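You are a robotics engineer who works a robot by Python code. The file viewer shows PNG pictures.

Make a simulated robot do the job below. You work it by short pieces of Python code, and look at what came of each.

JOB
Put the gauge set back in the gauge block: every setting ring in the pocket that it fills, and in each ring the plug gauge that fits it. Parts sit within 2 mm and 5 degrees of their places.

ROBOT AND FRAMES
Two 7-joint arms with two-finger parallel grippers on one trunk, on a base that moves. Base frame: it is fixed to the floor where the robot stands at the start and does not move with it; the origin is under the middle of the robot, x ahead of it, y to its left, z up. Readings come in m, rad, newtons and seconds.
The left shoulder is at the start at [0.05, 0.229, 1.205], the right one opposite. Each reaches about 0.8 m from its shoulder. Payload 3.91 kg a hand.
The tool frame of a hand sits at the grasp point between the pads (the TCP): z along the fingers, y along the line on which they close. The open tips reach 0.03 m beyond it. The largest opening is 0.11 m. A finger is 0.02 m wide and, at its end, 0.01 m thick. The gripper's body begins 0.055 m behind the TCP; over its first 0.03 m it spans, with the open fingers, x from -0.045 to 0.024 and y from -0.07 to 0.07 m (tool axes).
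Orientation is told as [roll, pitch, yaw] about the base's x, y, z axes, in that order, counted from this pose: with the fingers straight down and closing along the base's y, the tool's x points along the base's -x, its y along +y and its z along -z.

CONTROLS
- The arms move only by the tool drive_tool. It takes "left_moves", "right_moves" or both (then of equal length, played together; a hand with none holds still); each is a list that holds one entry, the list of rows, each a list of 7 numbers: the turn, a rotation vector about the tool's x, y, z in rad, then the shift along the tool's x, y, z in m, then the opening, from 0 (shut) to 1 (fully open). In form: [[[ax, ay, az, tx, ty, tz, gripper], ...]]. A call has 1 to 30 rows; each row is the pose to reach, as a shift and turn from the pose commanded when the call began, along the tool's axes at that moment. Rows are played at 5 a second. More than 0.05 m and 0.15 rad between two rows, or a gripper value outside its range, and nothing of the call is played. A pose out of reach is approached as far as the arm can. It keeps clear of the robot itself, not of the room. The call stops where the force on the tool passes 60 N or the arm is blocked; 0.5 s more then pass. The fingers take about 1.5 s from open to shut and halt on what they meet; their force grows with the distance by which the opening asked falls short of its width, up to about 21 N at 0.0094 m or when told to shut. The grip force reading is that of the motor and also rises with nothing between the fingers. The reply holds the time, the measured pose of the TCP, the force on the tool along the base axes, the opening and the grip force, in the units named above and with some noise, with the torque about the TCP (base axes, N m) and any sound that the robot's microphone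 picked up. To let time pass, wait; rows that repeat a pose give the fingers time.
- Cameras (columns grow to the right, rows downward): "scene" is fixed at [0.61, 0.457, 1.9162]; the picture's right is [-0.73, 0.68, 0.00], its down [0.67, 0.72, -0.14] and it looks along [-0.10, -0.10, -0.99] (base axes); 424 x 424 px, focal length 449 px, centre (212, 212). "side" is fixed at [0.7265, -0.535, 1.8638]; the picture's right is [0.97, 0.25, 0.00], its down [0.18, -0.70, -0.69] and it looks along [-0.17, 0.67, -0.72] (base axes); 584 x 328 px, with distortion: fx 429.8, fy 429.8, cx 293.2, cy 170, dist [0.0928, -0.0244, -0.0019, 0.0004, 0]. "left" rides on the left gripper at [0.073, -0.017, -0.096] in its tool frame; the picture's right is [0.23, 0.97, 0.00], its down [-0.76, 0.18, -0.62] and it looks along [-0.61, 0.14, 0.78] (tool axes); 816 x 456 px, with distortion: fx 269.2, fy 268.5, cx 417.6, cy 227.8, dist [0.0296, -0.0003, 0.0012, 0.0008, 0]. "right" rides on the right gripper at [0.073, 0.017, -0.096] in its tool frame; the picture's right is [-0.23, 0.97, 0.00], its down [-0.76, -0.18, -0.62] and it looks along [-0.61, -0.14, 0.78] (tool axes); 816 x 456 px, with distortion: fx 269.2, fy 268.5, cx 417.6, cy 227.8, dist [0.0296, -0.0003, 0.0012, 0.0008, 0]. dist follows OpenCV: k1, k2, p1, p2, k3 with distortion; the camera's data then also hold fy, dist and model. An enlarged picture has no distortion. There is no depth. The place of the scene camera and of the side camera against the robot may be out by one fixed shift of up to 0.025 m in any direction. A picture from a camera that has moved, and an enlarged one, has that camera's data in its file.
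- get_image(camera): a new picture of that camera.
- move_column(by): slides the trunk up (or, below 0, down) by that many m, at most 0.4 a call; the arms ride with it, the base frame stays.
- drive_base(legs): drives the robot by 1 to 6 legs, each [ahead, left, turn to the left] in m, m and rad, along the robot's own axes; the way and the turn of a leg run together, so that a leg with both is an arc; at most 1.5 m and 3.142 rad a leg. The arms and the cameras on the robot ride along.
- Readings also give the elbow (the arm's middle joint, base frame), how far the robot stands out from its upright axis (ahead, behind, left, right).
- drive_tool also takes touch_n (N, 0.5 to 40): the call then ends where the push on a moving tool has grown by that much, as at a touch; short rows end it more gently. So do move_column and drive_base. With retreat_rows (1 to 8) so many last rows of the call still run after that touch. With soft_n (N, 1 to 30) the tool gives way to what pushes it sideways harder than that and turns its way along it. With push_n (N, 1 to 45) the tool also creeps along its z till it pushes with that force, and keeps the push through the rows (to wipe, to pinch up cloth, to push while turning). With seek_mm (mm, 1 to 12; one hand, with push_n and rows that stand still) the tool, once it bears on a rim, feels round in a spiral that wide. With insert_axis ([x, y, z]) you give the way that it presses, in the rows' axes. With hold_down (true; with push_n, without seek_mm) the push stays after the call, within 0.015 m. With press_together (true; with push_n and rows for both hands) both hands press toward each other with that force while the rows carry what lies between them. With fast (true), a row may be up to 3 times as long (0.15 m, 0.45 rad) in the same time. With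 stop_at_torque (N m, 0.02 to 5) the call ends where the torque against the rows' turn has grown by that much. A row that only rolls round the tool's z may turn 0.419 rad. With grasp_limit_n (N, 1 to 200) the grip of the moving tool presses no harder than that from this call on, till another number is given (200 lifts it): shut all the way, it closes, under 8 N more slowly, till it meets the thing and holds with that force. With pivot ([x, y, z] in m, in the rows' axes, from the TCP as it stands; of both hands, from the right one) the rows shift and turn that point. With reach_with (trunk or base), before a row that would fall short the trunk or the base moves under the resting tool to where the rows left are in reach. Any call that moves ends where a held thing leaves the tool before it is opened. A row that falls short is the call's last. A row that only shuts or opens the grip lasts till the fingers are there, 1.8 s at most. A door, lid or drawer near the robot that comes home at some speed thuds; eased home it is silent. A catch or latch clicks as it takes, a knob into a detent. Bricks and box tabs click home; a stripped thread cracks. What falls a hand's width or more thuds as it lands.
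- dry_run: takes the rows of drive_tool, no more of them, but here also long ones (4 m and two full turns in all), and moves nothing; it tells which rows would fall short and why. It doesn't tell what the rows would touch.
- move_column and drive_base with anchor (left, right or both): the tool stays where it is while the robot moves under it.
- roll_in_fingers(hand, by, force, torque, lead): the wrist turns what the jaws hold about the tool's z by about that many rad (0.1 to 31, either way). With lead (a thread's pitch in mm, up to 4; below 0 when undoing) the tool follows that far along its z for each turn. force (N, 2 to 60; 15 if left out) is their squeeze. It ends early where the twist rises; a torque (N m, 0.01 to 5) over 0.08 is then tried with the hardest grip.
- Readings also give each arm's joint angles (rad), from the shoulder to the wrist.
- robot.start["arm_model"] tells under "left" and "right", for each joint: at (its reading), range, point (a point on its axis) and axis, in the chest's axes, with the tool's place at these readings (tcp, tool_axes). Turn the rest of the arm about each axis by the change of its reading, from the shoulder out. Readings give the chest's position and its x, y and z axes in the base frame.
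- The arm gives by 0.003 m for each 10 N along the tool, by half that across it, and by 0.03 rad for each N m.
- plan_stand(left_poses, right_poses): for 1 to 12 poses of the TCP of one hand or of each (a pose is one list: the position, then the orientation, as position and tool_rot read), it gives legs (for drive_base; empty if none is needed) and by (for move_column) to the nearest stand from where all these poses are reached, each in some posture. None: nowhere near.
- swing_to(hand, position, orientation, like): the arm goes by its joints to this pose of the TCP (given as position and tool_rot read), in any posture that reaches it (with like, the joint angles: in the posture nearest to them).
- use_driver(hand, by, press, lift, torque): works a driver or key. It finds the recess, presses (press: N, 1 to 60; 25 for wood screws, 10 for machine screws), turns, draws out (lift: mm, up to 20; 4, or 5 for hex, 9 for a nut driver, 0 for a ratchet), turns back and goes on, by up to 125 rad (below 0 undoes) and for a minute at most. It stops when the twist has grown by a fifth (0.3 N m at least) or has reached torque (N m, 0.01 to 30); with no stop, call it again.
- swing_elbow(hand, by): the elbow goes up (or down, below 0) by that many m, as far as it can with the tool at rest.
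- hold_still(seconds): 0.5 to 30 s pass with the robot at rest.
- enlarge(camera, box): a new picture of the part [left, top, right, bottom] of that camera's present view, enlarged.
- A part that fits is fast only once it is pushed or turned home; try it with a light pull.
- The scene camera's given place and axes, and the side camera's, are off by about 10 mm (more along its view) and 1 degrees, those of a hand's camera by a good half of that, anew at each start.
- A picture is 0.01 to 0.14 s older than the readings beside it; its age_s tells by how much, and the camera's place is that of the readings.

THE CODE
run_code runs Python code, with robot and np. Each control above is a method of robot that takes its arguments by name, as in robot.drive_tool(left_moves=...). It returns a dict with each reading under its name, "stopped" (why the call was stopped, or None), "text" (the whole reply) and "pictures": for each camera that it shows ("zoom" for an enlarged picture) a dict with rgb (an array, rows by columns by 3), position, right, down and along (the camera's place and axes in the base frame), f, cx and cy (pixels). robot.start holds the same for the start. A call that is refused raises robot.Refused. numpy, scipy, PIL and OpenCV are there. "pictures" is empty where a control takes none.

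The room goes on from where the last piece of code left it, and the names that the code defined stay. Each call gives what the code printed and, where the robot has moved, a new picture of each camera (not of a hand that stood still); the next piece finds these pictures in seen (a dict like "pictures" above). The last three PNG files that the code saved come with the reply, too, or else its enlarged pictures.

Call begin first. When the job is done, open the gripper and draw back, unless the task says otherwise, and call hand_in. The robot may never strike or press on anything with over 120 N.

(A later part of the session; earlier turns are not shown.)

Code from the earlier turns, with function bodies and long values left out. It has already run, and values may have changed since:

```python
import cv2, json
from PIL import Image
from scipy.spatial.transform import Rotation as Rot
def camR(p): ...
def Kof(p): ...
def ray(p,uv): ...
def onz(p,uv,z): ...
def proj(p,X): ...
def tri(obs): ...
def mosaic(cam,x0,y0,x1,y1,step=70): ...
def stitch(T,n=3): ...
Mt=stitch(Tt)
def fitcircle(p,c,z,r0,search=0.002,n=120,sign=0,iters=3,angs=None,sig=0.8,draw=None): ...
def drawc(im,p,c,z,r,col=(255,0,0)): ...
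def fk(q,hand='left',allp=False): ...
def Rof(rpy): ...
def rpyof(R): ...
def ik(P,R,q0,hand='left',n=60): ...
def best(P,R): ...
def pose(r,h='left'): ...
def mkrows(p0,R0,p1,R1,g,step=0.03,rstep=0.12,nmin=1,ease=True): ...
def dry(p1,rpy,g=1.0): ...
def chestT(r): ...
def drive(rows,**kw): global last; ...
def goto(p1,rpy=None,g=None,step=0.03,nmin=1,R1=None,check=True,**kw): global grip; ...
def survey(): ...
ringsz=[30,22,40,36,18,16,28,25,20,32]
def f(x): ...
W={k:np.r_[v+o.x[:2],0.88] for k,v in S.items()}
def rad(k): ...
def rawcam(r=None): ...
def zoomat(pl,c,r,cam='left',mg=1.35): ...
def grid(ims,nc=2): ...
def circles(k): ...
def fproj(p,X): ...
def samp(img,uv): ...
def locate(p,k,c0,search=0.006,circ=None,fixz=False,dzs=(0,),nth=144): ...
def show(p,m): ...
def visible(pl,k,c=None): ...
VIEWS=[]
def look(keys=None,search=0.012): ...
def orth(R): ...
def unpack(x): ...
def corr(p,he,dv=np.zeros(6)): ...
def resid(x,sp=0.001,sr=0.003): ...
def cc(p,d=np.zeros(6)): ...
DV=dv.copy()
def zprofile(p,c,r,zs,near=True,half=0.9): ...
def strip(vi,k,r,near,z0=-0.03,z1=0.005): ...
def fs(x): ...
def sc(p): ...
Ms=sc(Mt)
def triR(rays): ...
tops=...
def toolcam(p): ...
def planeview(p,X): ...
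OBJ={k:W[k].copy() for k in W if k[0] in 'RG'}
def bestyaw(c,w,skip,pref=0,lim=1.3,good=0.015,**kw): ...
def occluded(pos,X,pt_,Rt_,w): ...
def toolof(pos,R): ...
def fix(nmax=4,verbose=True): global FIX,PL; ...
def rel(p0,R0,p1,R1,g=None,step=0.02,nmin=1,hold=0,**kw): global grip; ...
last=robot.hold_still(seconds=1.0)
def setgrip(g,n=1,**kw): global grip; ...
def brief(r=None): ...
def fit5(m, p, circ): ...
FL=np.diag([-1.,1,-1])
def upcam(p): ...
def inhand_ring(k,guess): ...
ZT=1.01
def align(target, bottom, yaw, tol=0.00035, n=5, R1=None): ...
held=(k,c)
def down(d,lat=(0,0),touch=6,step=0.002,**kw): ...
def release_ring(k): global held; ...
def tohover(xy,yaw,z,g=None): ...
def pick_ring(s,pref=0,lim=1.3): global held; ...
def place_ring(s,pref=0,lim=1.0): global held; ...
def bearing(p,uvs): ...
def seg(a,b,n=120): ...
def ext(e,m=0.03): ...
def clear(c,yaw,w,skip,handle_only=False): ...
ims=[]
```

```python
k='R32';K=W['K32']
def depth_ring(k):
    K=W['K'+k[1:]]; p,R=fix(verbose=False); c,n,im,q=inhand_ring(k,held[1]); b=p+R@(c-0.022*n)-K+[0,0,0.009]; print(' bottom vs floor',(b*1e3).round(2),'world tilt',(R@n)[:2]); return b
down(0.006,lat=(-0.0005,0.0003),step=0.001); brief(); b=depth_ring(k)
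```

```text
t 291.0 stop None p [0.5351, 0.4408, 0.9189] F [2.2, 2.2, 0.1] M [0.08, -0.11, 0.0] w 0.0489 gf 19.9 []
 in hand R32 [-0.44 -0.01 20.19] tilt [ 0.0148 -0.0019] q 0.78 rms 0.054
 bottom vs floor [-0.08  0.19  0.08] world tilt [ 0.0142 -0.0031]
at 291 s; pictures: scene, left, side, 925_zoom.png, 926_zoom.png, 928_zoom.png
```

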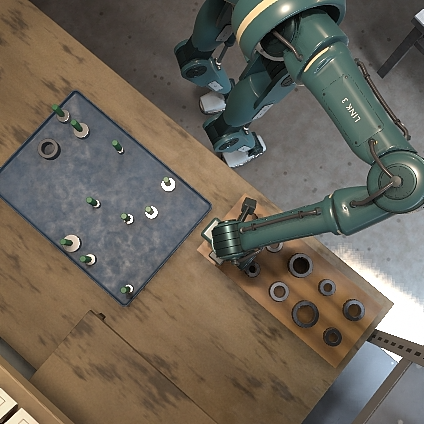

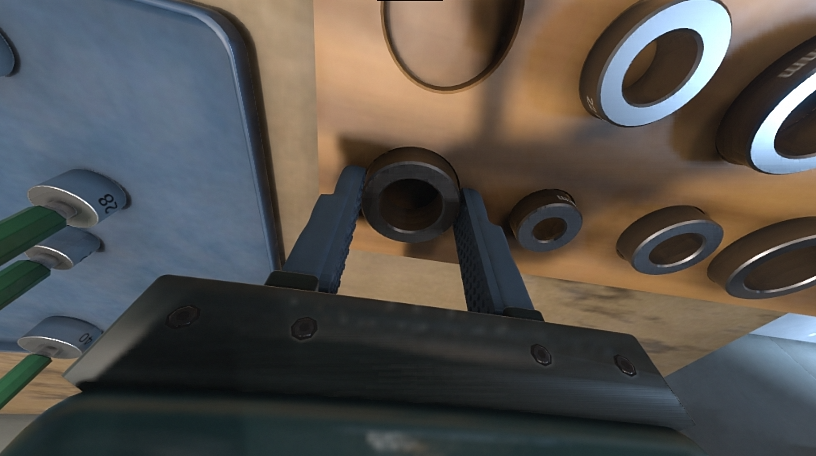

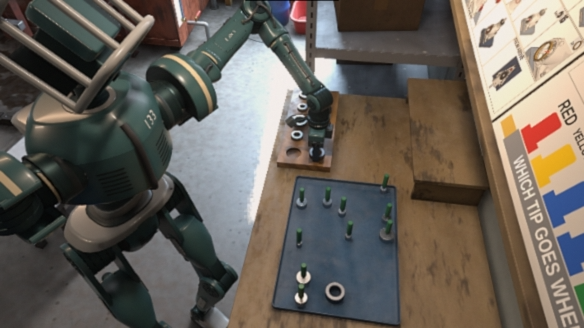

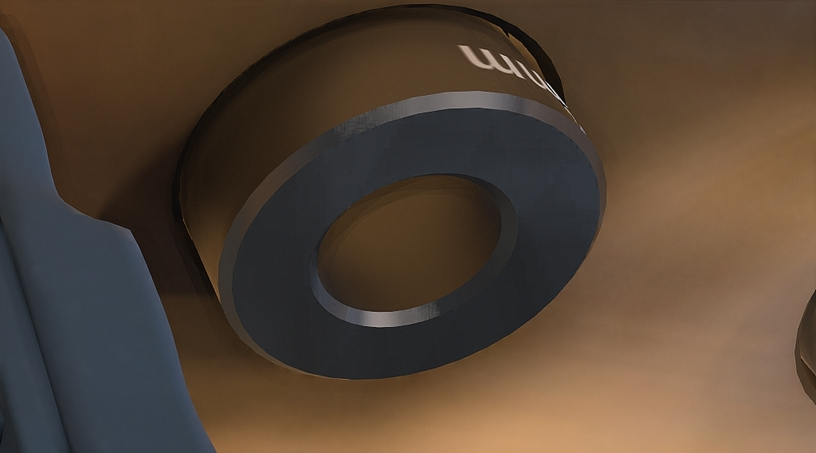

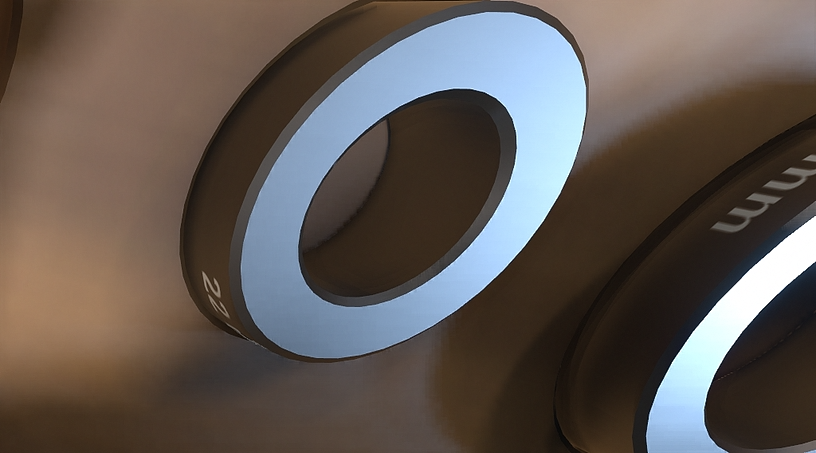

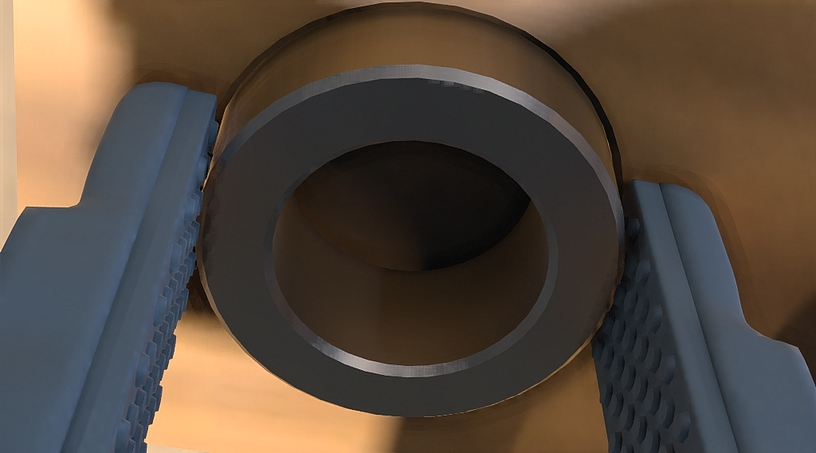

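```python
ims=[release_ring('R32')]
pick_ring(30,pref=-0.3); ims.append(place_ring(30,pref=0.11))
Image.fromarray(grid(ims)).save('a.png')
```

```text
t 291.8 stop None p [0.5343, 0.44, 0.9166] F [0.4, -0.4, 1.9] M [0.04, -0.01, 0.0] w 0.0598 gf 0.1 []
 placed R32 offset mm [-0.13  0.12 -0.34] tilt [-0.0022 -0.0007] q 0.96 ['R22', 'R25', 'R16', 'R36']
pick R30 yaw -0.3 clear 0.0197
   align err [ 0.59  0.96 -0.05] tilt 0.0071 ['R30']
   align err [-0.04 -1.05 -1.8 ] tilt 0.0014 ['R30']
   align err [-0.13 -1.1   1.4 ] tilt 0.0019 ['R30']
  t 304.2 stop None p [0.6829, -0.0131, 0.9045] F [0.4, 0.6, 0.3] M [0.0, 0.02, 0.02] w 0.0475 gf 21.1 []
 in hand R30 [-0.59 -0.03 20.38] tilt [-0.0061  0.0019] q 0.87 rms 0.043
place R30 yaw 0.1 clear 0.0158
 in hand R30 [-0.68 -0.01 20.48] tilt [-0.0095  0.0027] q 0.88 rms 0.044
   align err [  0.65  -4.49 -15.15] tilt 0.0078 ['R36', 'R22', 'R32']
   align err [ 1.19  0.28 -1.01] tilt 0.0067 ['R22', 'R36']
   align err [ 1.01  0.11 -0.23] tilt 0.0064 ['R22', 'R36']
   align err [0.28 0.9  0.16] tilt 0.0071 ['R22', 'R36']
   align err [-0.32  0.2  -0.67] tilt 0.0033 ['R22', 'R36']
  t 316.9 stop stopped in row 8 (left hand): the force on the tool changed by as much as was asked; the commanded pose now lies on the row's line, as far along as the tool got p [0.4583, 0.4325, 0.9223] F [-1.5, 1.0, 0.2] M [0.07, 0.05, 0.01] w 0.0474 gf 21.1 []
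 in hand R30 [ 1.98  0.02 18.62] tilt [-0.0018  0.0001] q 0.49 rms 0.08
 bottom vs floor [-3.54 -0.13  4.93]
Traceback (most recent call last):
  File "code38", line 3, in <module>
    pick_ring(30,pref=-0.3); ims.append(place_ring(30,pref=0.11))
                                        ~~~~~~~~~~^^^^^^^^^^^^^^
  File "code30", line 31, in place_ring
    assert b[2]<0.001
           ^^^^^^^^^^
AssertionError
at 317 s; pictures: scene, left, side, 983_zoom.png, 986_zoom.png, 988_zoom.png
```

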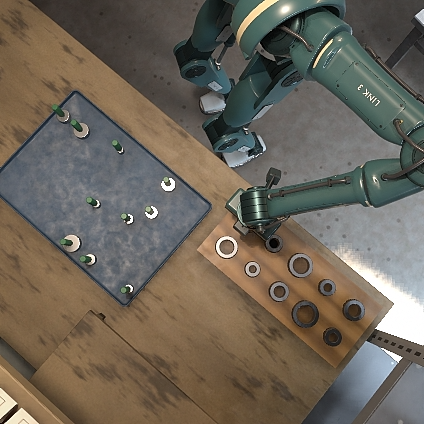

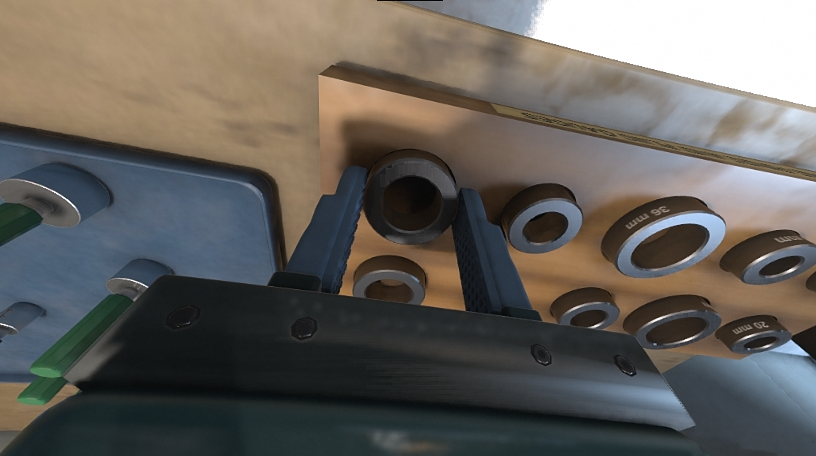

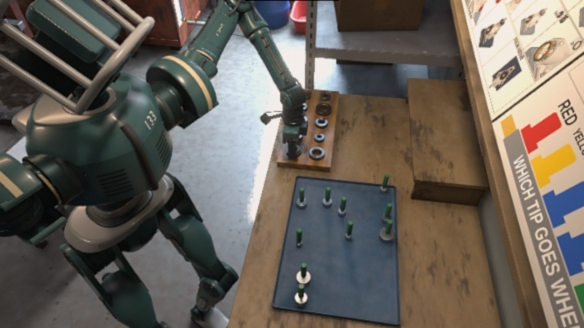

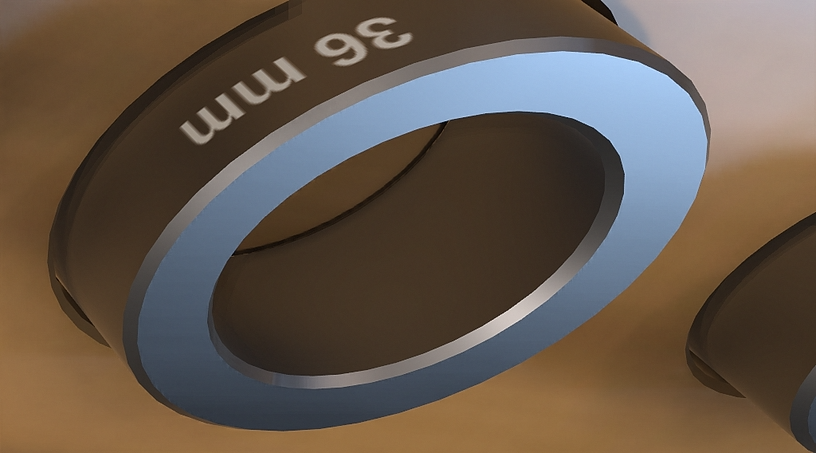

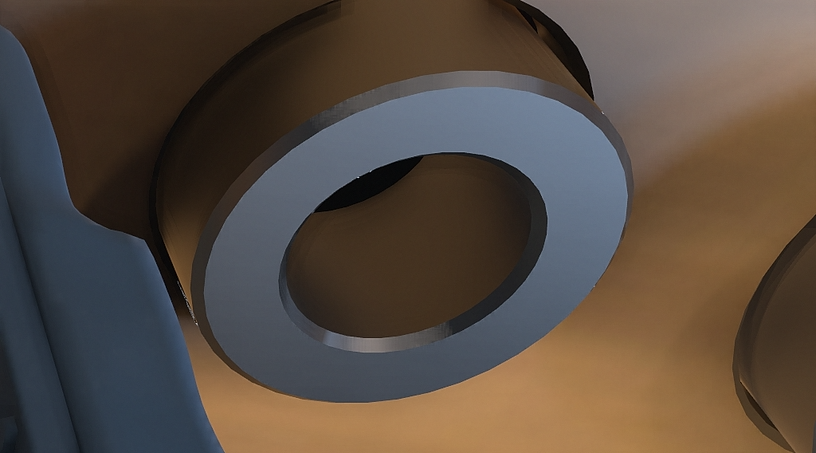

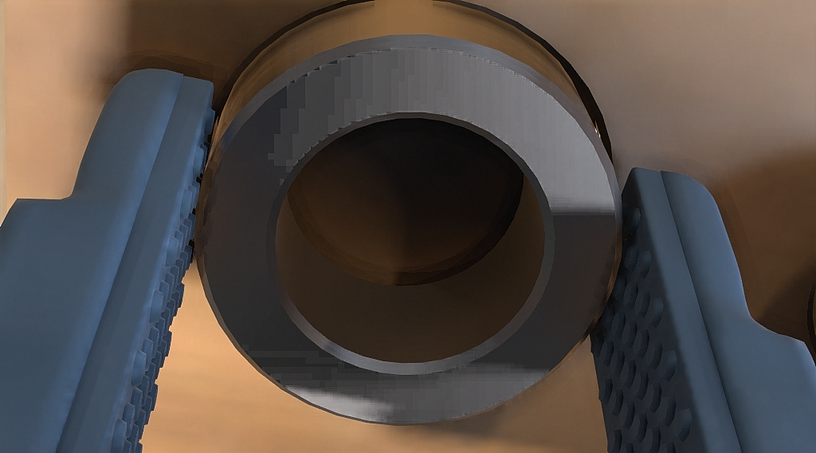

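```python
def rotcam(p,Q):
    q=dict(p); q['position']=Q.T@p['position']; q['right'],q['down'],q['along']=(Q.T@camR(p)).T; return q
def inhand_ring2(k,guess,tilts=np.arange(-0.24,0.241,0.03)):
    pl=rawcam(); c0=FL@np.array(guess); z=upcam(zoomat(upcam(pl),c0,rad(k)+0.005,mg=1.15)); best=None
    for a in tilts:
        Q=Rot.from_euler('y',a).as_matrix(); zr=rotcam(z,Q)
        m=locate(zr,k,Q.T@c0,search=0.005,dzs=(-0.003,-0.0015,0,0.0015,0.003))
        if m is not None and (best is None or m['q']>best[0]['q']): best=(m,Q,zr)
    m,Q,zr=best; c,t,rms=fit5(m,zr,circles(k)); n=np.r_[t,1];n/=np.linalg.norm(n); c=Q@c;n=Q@n
    print(' in hand',k,(FL@c*1e3).round(2),'tilt',n[:2].round(4),'q',round(m['q'],2),'rms',round(rms*1e3,3))
    return FL@c,FL@n,show(z,m),m['q']
k='R30';K=W['K30']
p,R=fix(); c,n,im,q=inhand_ring2(k,held[1]); print('bottom vs floor',((p+R@(c-0.022*n)-K+[0,0,0.009])*1e3).round(2),'top',((p+R@c-K)*1e3).round(2),R@n)
Image.fromarray(im).save('a.png')
r=robot.enlarge(camera='side',box=[250,120,347,175]); Image.fromarray(r['pictures']['zoom']['rgb']).save('b.png')
```

```text
fix [0.4587 0.4315 0.9219] [0.0068 0.0019 0.1047] vs read [ 0.4 -1.  -0.4] [('R22', np.float64(0.98))] rms 0.036
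 in hand R30 [ 0.7   0.06 20.26] tilt [-0.1645  0.01  ] q 0.88 rms 0.047
bottom vs floor [1.32 0.2  3.6 ] top [-2.25 -0.1  16.3 ] [-0.1621 -0.0137  0.9867]
at 317 s; pictures: a.png, b.png
```

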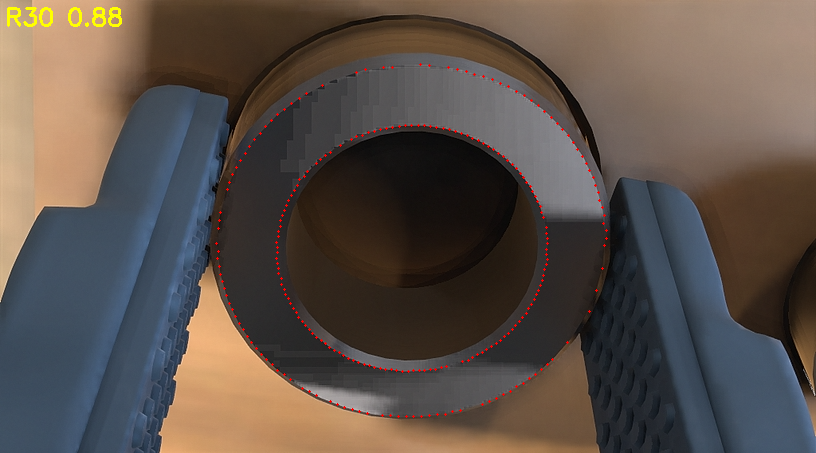

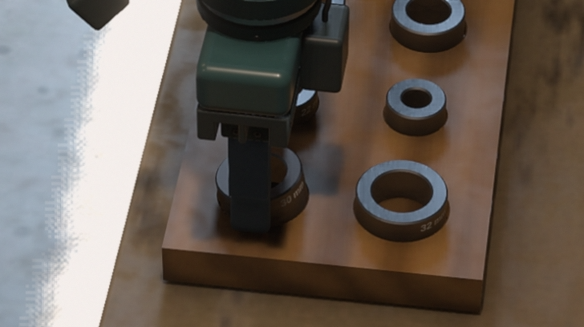

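```python
p,R=pose(last); rel(p,R,p+[0,0,0.02],R,step=0.002,touch_n=10,hold=1); brief(); assert not last['stopped']
c,n,im,q=inhand_ring2(k,c); held=(k,c); bottom=c-0.022*n
def levelR(n,yaw):
    R0_=Rof((0,0,yaw)); v=R0_@n; ax=np.cross(v,[0,0,1.]); s=np.linalg.norm(ax)
    return (Rot.from_rotvec(ax/s*np.arcsin(s)).as_matrix() if s>1e-9 else np.eye(3))@R0_
R1=levelR(n,0.1); print(rpyof(R1))
p,R=fix(); rel(p,R,K+[0,0,0.012]-R1@bottom,R1,nmin=4,hold=2)
c,n,im,q=inhand_ring2(k,c,tilts=[np.arcsin((FL@n)[0])]); held=(k,c); bottom=c-0.022*n; R1=levelR(n,0.1)
p,R,e=align(K+[0,0,0.002],bottom,0.1,tol=0.0005,n=7,R1=R1); brief()
```

```text
t 319.5 stop None p [0.4601, 0.4322, 0.942] F [-0.3, 0.3, -1.2] M [0.01, -0.02, 0.0] w 0.0474 gf 21.3 []
 in hand R30 [ 0.57  0.02 20.43] tilt [-0.1548  0.0069] q 0.91 rms 0.04
[0.007  0.1554 0.1005]
 fix [0.4593 0.432  0.9413] [ 0.0035 -0.0006  0.1019] vs read [-0.8 -0.2 -0.7] [('R22', np.float64(0.98)), ('R36', np.float64(0.98)), ('R32', np.float64(0.94))] rms 0.048
 in hand R30 [ 0.54  0.03 20.47] tilt [-0.1567  0.007 ] q 0.89 rms 0.041
   align err [ -0.71   0.96 -10.25] tilt 0.0104 ['R22', 'R36']
   align err [-0.43 -0.29  1.03] tilt 0.0026 ['R22', 'R36']
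   align err [-0.9   0.17  0.21] tilt 0.0031 ['R22', 'R36']
   align err [ 0.34  0.13 -0.18] tilt 0.0026 ['R22', 'R36']
  t 323.1 stop None p [0.4639, 0.4321, 0.9294] F [0.0, -0.3, -2.3] M [-0.01, -0.05, -0.01] w 0.0474 gf 20.3 []
at 323 s; pictures: scene, left, side, 1015_zoom.png, 1018_zoom.png, 1019_zoom.png
```

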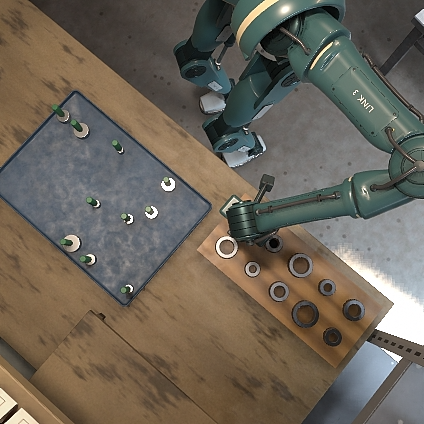

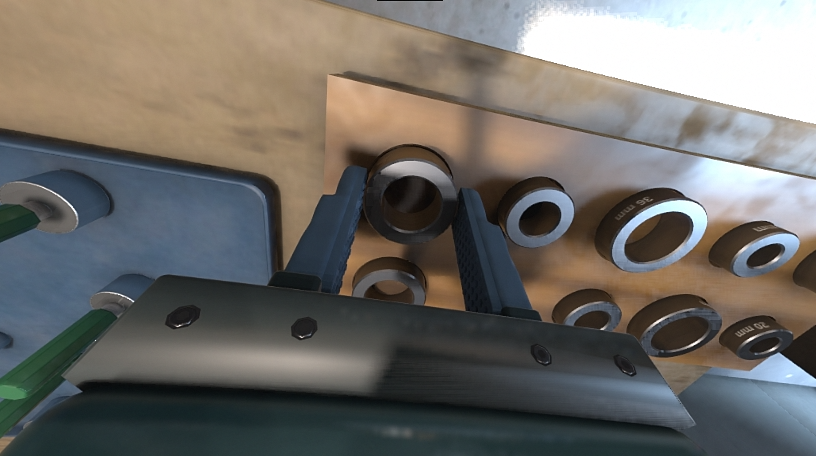

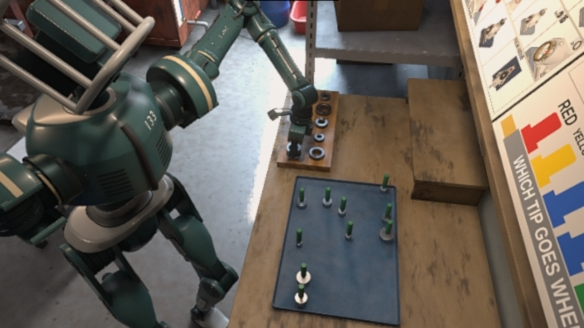

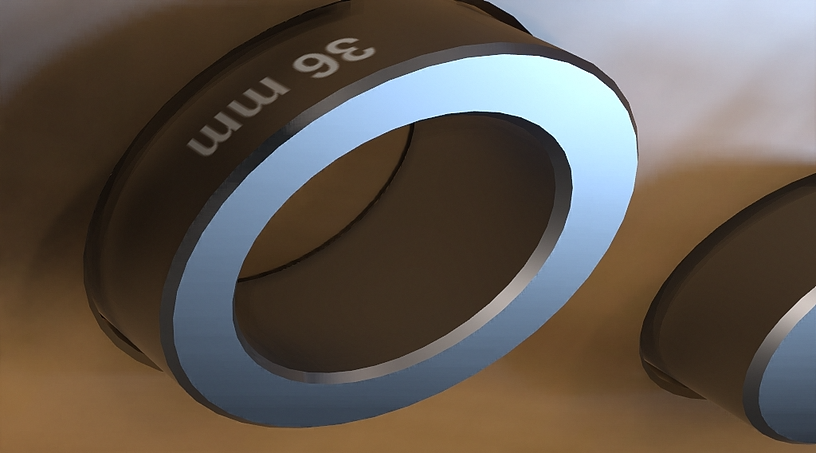

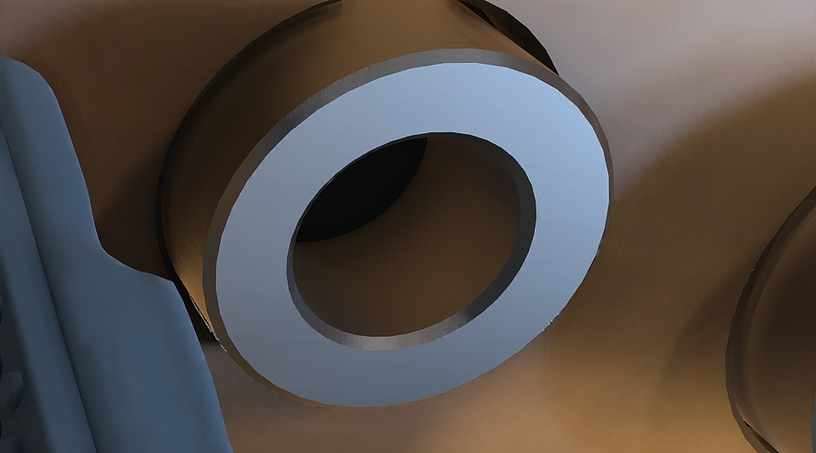

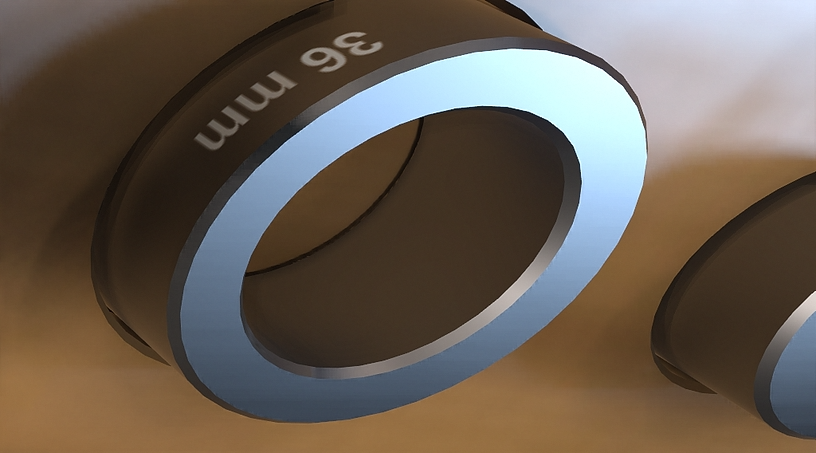

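```python
def depth_ring(k):
    global held,hn
    K=W['K'+k[1:]]; p,R=fix(verbose=False); a=np.arcsin((FL@hn)[0])
    c,hn,im,q=inhand_ring2(k,held[1],tilts=[a-0.03,a,a+0.03]); held=(k,c)
    b=p+R@(c-0.022*hn)-K+[0,0,0.009]; print(' bottom vs floor',(b*1e3).round(2),'world tilt',(R@hn)[:2],last['left_contact_force'],last['stopped'] is not None); return b,(R@hn)[:2]
hn=n; b,t=depth_ring(k)
for i in range(9):
    down(min(0.002,b[2]+0.001),lat=-0.6*b[:2],step=0.001,touch=5); b,t=depth_ring(k)
    if b[2]<0.0004 or np.linalg.norm(t)>0.04: break
```

```text
in hand R30 [ 0.56  0.02 20.44] tilt [-0.1559  0.006 ] q 0.87 rms 0.045
 bottom vs floor [-0.37 -0.11 11.2 ] world tilt [ 0.0035 -0.002 ] [0.0, -0.3, -2.3] False
 in hand R30 [ 0.34  0.09 20.76] tilt [-0.1707  0.0051] q 0.86 rms 0.067
 bottom vs floor [0.24 0.15 8.5 ] world tilt [-0.0118 -0.0043] [-0.4, 0.8, -1.9] False
 in hand R30 [ 0.64 -0.01 20.31] tilt [-0.1508  0.006 ] q 0.92 rms 0.044
 bottom vs floor [-0.47  1.38  7.82] world tilt [ 0.0083 -0.0015] [-0.7, -0.3, -0.9] False
 in hand R30 [ 0.52  0.01 20.4 ] tilt [-0.149   0.0038] q 0.88 rms 0.043
 bottom vs floor [-0.31  0.03  4.06] world tilt [ 0.0112 -0.0036] [0.4, -0.2, -2.2] False
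 in hand R30 [ 0.53 -0.   20.37] tilt [-0.1478  0.0043] q 0.89 rms 0.04
 bottom vs floor [-0.27  0.22  3.21] world tilt [ 0.0123 -0.0026] [-0.6, -0.4, -0.4] False
 in hand R30 [ 0.53  0.   20.38] tilt [-0.1481  0.0046] q 0.89 rms 0.041
 bottom vs floor [-0.   -0.21  0.96] world tilt [ 0.0119 -0.0026] [0.4, 0.7, -0.8] False
 in hand R30 [ 0.54 -0.   20.37] tilt [-0.1476  0.0045] q 0.9 rms 0.038
 bottom vs floor [-0.02 -0.21  0.91] world tilt [ 0.0112 -0.0019] [-0.2, -0.4, 0.5] True
 in hand R30 [ 0.54  0.01 20.36] tilt [-0.1475  0.0037] q 0.88 rms 0.041
 bottom vs floor [-0.04 -0.18  0.91] world tilt [ 0.0121 -0.0026] [-2.5, 2.2, 4.0] False
 in hand R30 [ 0.53  0.01 20.38] tilt [-0.1481  0.0038] q 0.88 rms 0.04
 bottom vs floor [ 0.11 -0.24  0.79] world tilt [0.0088 0.0004] [-0.5, 0.8, 0.7] True
 in hand R30 [ 0.54  0.   20.35] tilt [-0.1472  0.0039] q 0.88 rms 0.04
 bottom vs floor [ 0.21 -0.39  1.1 ] world tilt [ 0.016  -0.0037] [-1.0, 0.5, 2.9] False
at 332 s; pictures: scene, left, side, 1076_zoom.png, 1077_zoom.png, 1079_zoom.png
```

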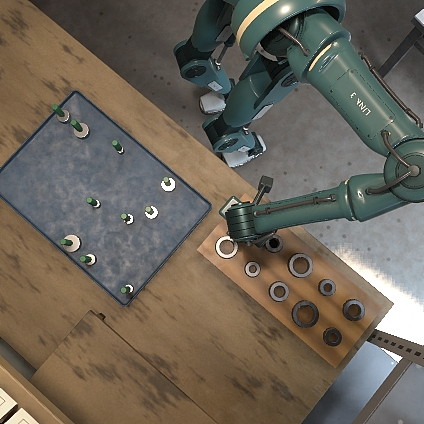

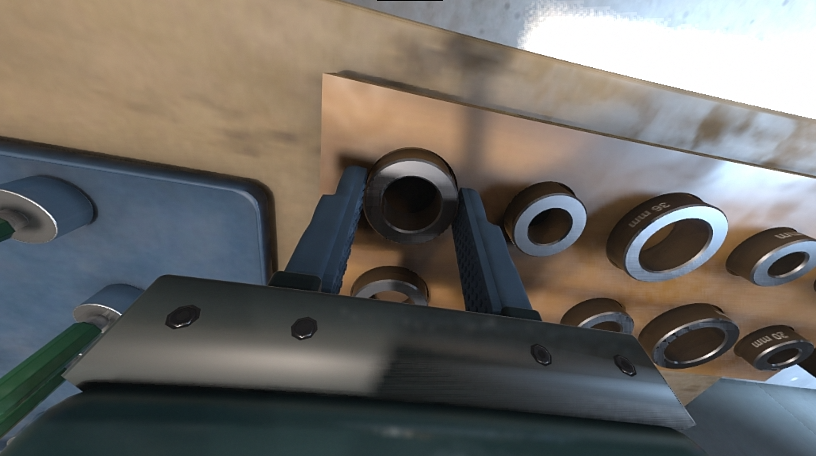

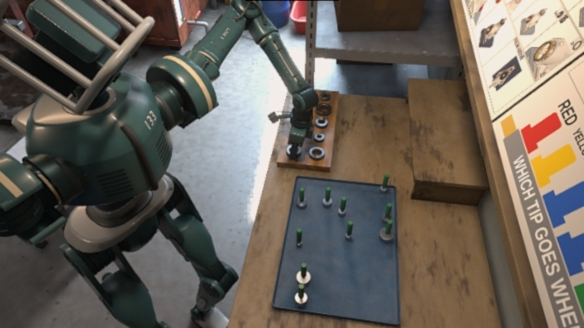

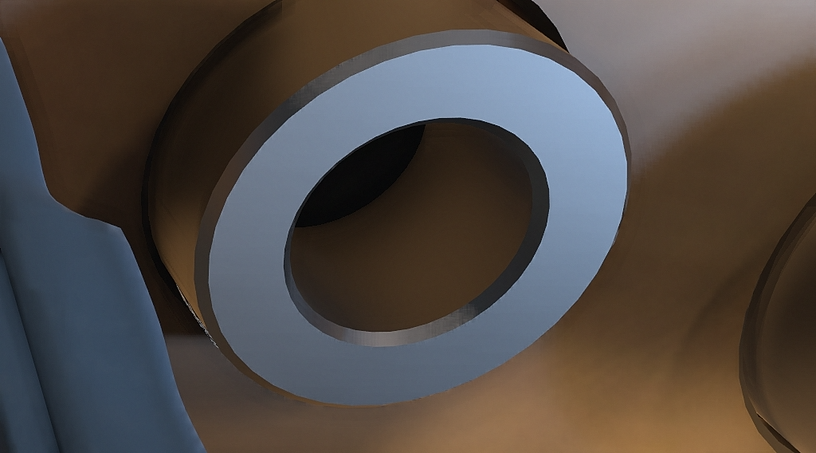

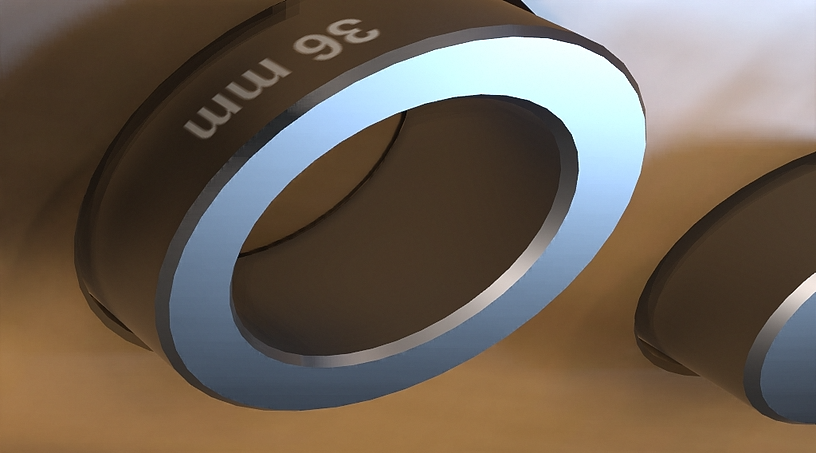

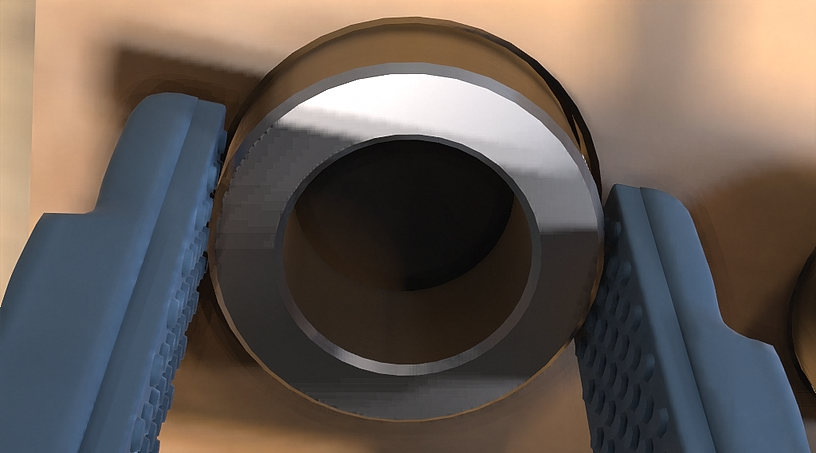

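```python
p,R=pose(last); rel(p,R,p+[0,0,0.001],R,hold=2); brief()
im=release_ring('R30'); Image.fromarray(im).save('b.png')
p,R=pose(last); goto(np.r_[p[:2],ZT],(0,0,0.1)); goto((0.62,0.15,1.03),(0,0,0),g=0.04/0.11)
Tb2=mosaic('scene',190,180,400,390); Mb2=stitch(Tb2); Image.fromarray(Mb2['rgb']).save('a.png')
Mc=sc(Mb2)
for s in sorted(ringsz):
    k='R%d'%s; m=locate(Mc,k,OBJ[k],search=0.003,fixz=True)
    print(k,((m['c']-W['K%d'%s])*1e3).round(2),((m['c']-OBJ[k])*1e3).round(2),round(m['q'],2))
```

```text
t 332.2 stop None p [0.4644, 0.432, 0.9191] F [-0.4, -0.4, -0.1] M [-0.02, -0.04, -0.02] w 0.0474 gf 20.7 []
  t 332.8 stop None p [0.4645, 0.4321, 0.9191] F [-0.7, 1.1, 1.9] M [-0.09, -0.04, 0.02] w 0.0581 gf 0.1 []
 placed R30 offset mm [ 0.37 -0.13 -0.4 ] tilt [-0.0028 -0.0015] q 0.95 ['R36', 'R22', 'R25']
R16 [ 0.1 -0.4 13. ] [-0.02  0.03  0.  ] 0.81
R18 [-0.48 -0.06 13.  ] [-0.07 -0.02  0.  ] 0.81
R20 [ 0.32  0.99 13.  ] [0.04 0.64 0.  ] 0.36
R22 [ 0.45 -0.28 13.  ] [-0.1  -0.08  0.  ] 0.83
R25 [-0.45  0.17 13.  ] [-0.06 -0.05  0.  ] 0.86
R28 [ 0.49 -0.12 13.  ] [-0.16 -0.08  0.  ] 0.8
R30 [-1.43 -3.   13.  ] [-1.8  -2.87  0.  ] 0.27
R32 [-0.27  0.03 13.  ] [-0.14 -0.08  0.  ] 0.71
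R36 [-0.04  0.48 13.  ] [-0.13 -0.09  0.  ] 0.82
R40 [ 0.45 -0.3  13.  ] [-0.16 -0.05  0.  ] 0.74
at 337 s; pictures: scene, left, side, b.png, a.png
```

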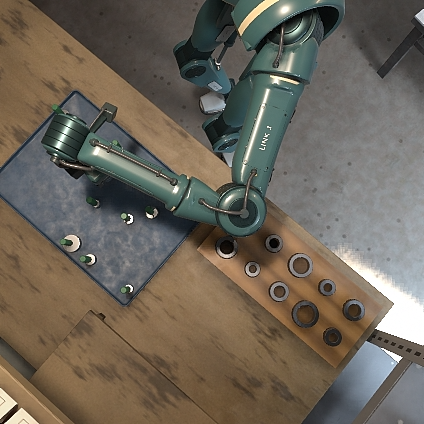

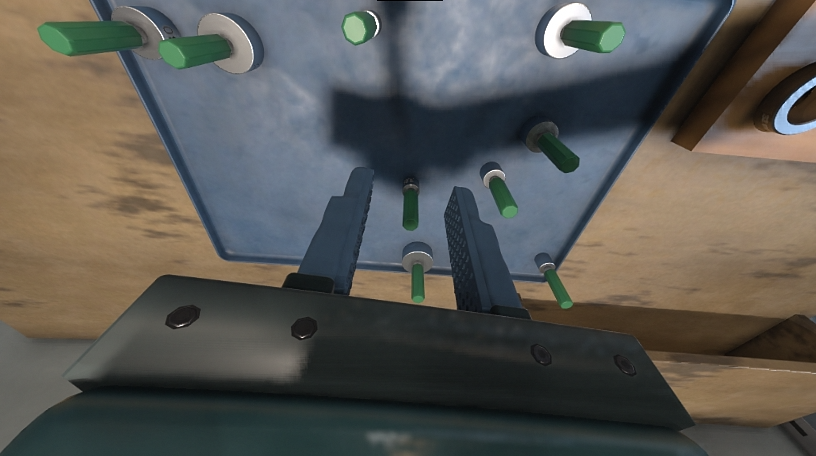

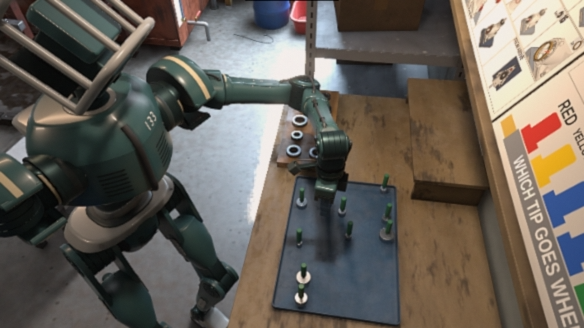

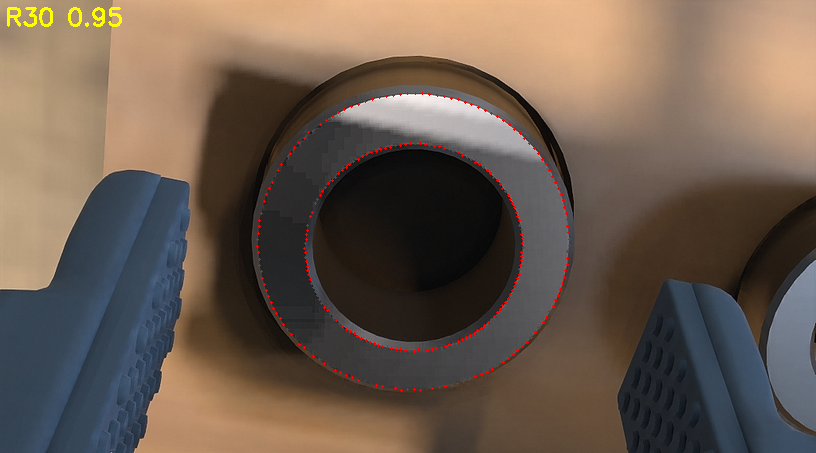

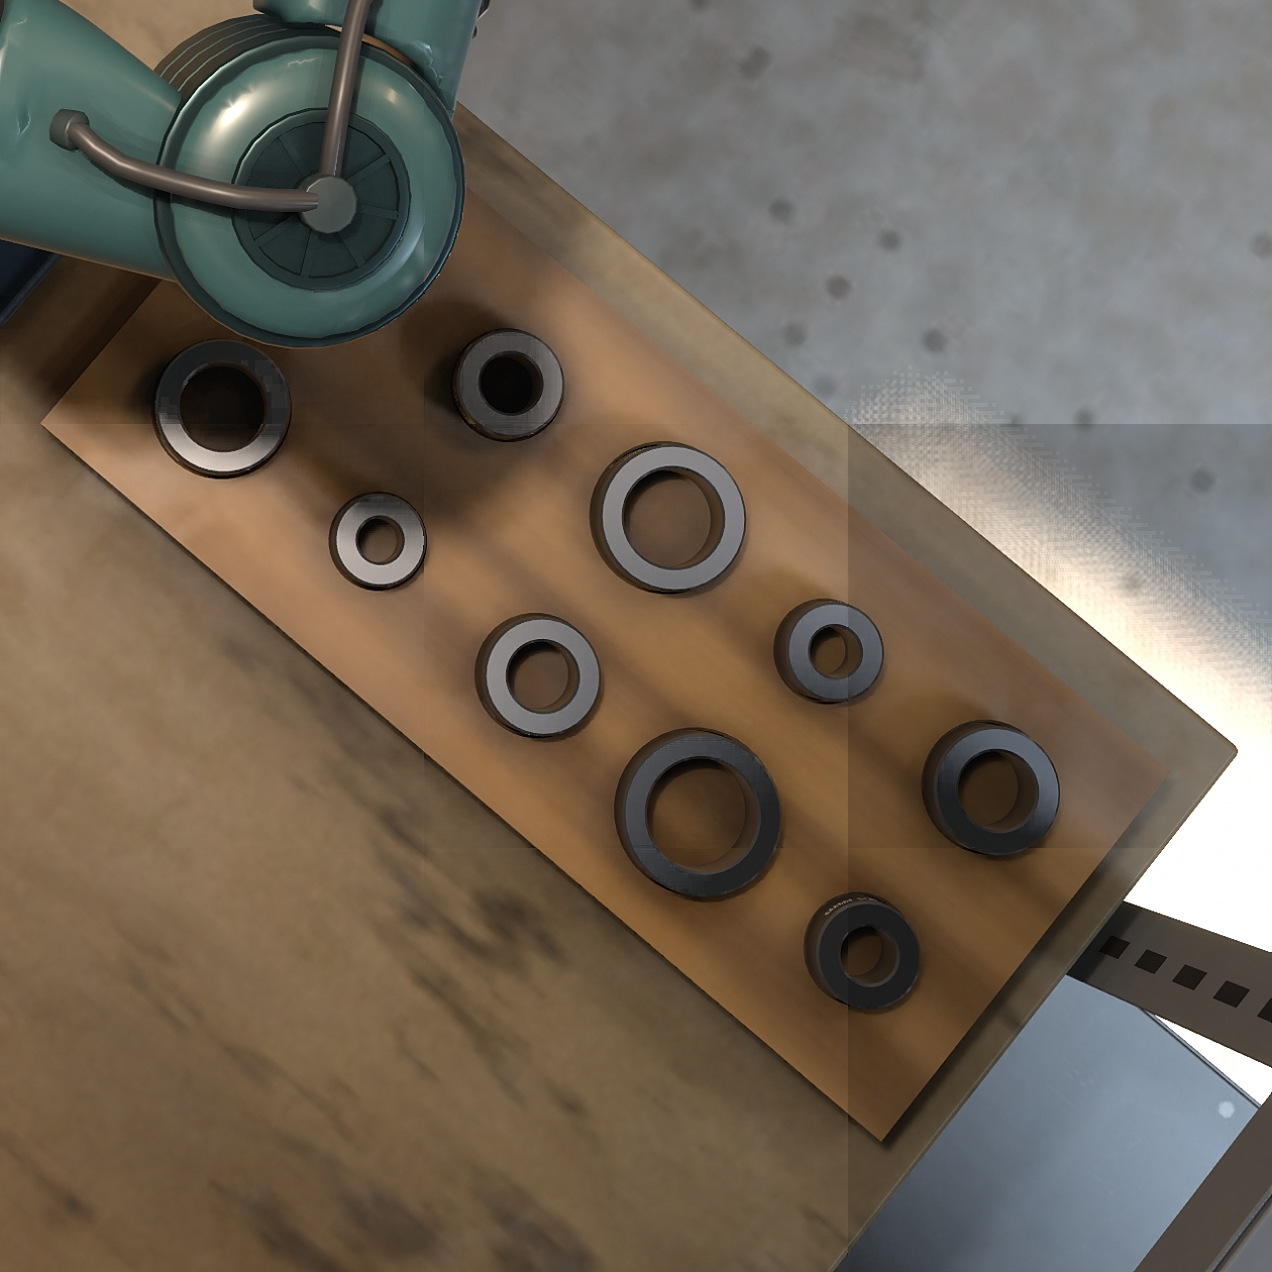

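```python
goto(np.r_[OBJ['G28'][:2]+[-0.01,0],0.985],(0,0,0),g=0.04/0.11); last=robot.hold_still(seconds=0.5)
pc=cc(rawcam())
z1=cc(zoomat(pc,OBJ['G28']+[0,0,0.02],0.03,mg=1.0)); z2=cc(zoomat(pc,OBJ['G28']+[0,0,-0.005],0.018,mg=1.1)); z3=cc(zoomat(pc,OBJ['G28']+[0,0,0.057],0.008,mg=1.0)); z4=cc(zoomat(pc,OBJ['G22']+[0,0,-0.005],0.012,mg=1.0))
Image.fromarray(grid([z['rgb'] for z in (z1,z2,z3,z4)])).save('a.png')
Image.fromarray(cv2.resize(grid([Mt['rgb'][int(v)-30:int(v)+30,int(u)-30:int(u)+30] for u,v in tops.values()],5),None,fx=4,fy=4,interpolation=cv2.INTER_CUBIC)).save('b.png')
```

```text
at 339 s; pictures: scene, left, side, a.png, b.png
```

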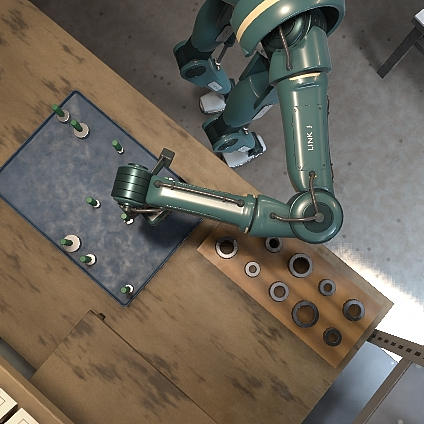

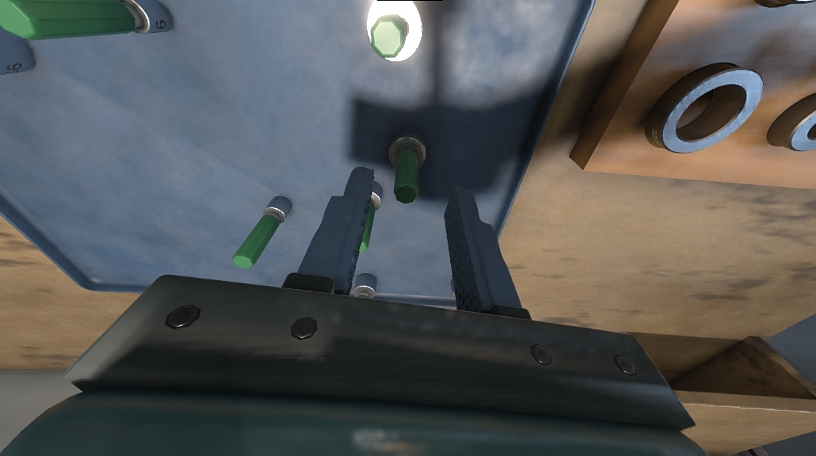

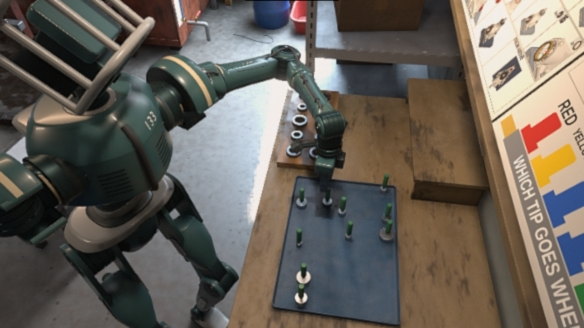

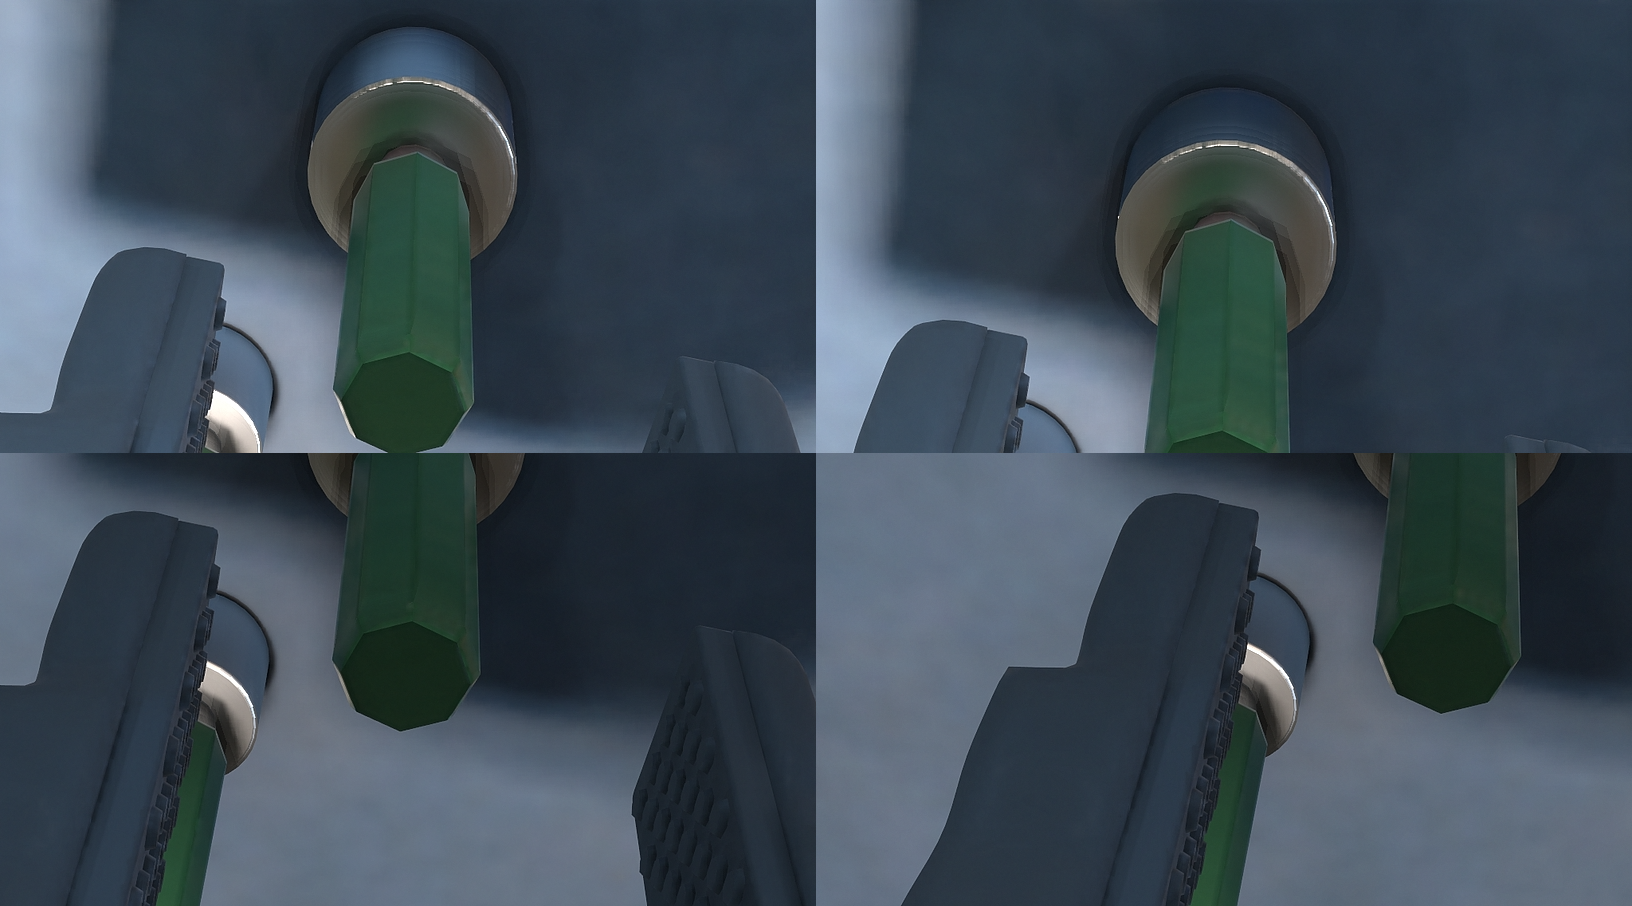

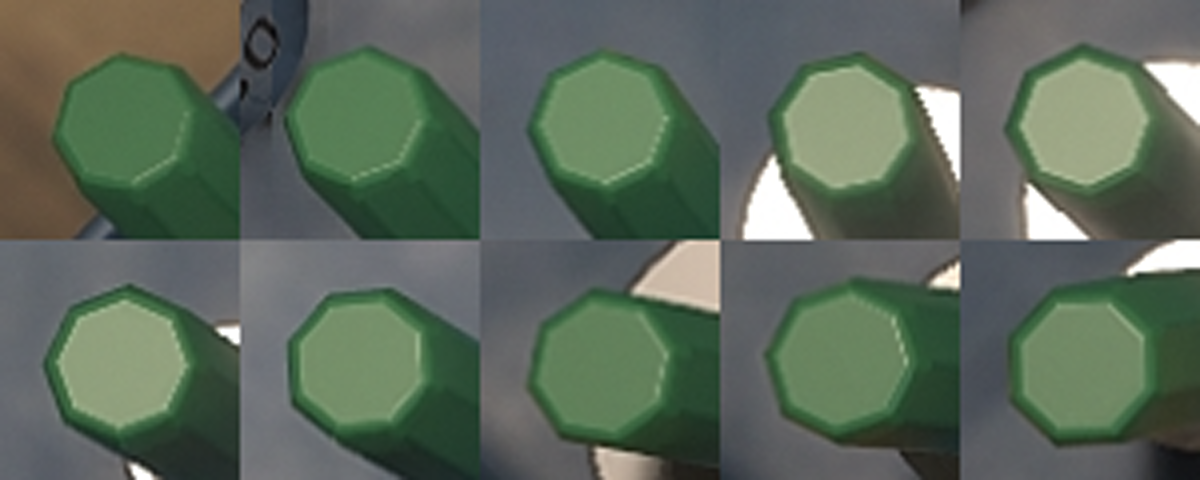

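```python
def octfit(p,c,z=0.938):
    L=np.log(p['rgb'].astype(np.float32)+12); best=(0,)
    a=np.arange(8)*np.pi/4; s=np.linspace(-0.35,0.35,7)
    for ang in np.arange(0,np.pi/4,np.pi/90):
        nrm=np.c_[np.cos(a+ang),np.sin(a+ang)]; tan=nrm@np.array([[0,1],[-1,0]])
        for ap in (0.0052,0.0054,0.0056):
            P=(nrm[:,None,:]*ap+tan[:,None,:]*s[None,:,None]*ap).reshape(-1,2); N=np.repeat(nrm,7,0)
            g=np.arange(-3,4)*0.00015; D=np.stack(np.meshgrid(g,g),-1).reshape(-1,2)
            Q=c[:2]+D[:,None,:]+P[None]
            f=lambda Q: samp(L,fproj(p,np.concatenate([Q,np.full(Q.shape[:2]+(1,),z)],-1)))
            sc_=np.sqrt(np.linalg.norm(f(Q-N*0.00025)-f(Q+N*0.00025),axis=2)).mean(1)
            if sc_.max()>best[0]: best=(sc_.max(),ang,ap,D[sc_.argmax()])
    return best
OCT={}
for k,uv in tops.items():
    c=onz(Ms,uv,0.938)[0]; b=octfit(Ms,c); OCT[k]=b[1]; print(k,np.degrees(b[1]).round(1),b[2],b[3],round(b[0],2))
ims=[]
for vi,k in [(8,'G28'),(9,'G30'),(9,'G32'),(12,'G40'),(15,'G22'),(13,'G20'),(15,'G36')]:
    ims.append(strip(vi,k,int(k[1:])/2000,True))
Image.fromarray(np.hstack(ims)).save('a.png')
# side silhouettes: radius profile at mid height
def sidestrip(vi,k):
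    m=[m for m in VIEWS[vi]['ms'] if m['k']==k][0]; p=cc(m['img'],DV[vi]); c=W[k]; r=int(k[1:])/2000
    v=p['position'][:2]-c[:2]; d=np.linalg.norm(v); a=np.arctan2(v[1],v[0]); out=[]
    for sg in (1,-1):
        th=a+sg*np.arccos(r/d); rr=r+np.linspace(-0.002,0.002,160); zs=c[2]+np.arange(0.005,-0.03,-0.00005)
        X=np.stack(np.broadcast_arrays(c[0]+rr[None]*np.cos(th),c[1]+rr[None]*np.sin(th),zs[:,None]),-1)
        I=np.clip(samp(p['rgb'].astype(float),fproj(p,X))*1.6,0,255).astype(np.uint8); I[::8,80]=(255,0,0); out.append(I)
    return np.hstack(out)
Image.fromarray(np.hstack([sidestrip(*a) for a in [(9,'G30'),(9,'G32'),(12,'G40'),(15,'G22'),(13,'G20')]])).save('b.png')
```

```text
G30 34.0 0.0056 [-0.0001  0.0004] 0.57
G36 22.0 0.0056 [ 0.     -0.0003] 0.59
G16 26.0 0.0056 [-0.0001  0.0004] 0.69
G32 14.0 0.0054 [0.0001 0.0004] 0.82
G28 28.0 0.0054 [-0.0001  0.0004] 0.87
G22 24.0 0.0054 [0.0001 0.0004] 0.9
G18 6.0 0.0054 [0.0001 0.0003] 0.76
G40 36.0 0.0056 [0.0001 0.0004] 0.64
G25 20.0 0.0054 [-0.0001  0.0001] 0.7
G20 4.0 0.0054 [0.0001 0.0004] 0.74
at 339 s; pictures: a.png, b.png
```

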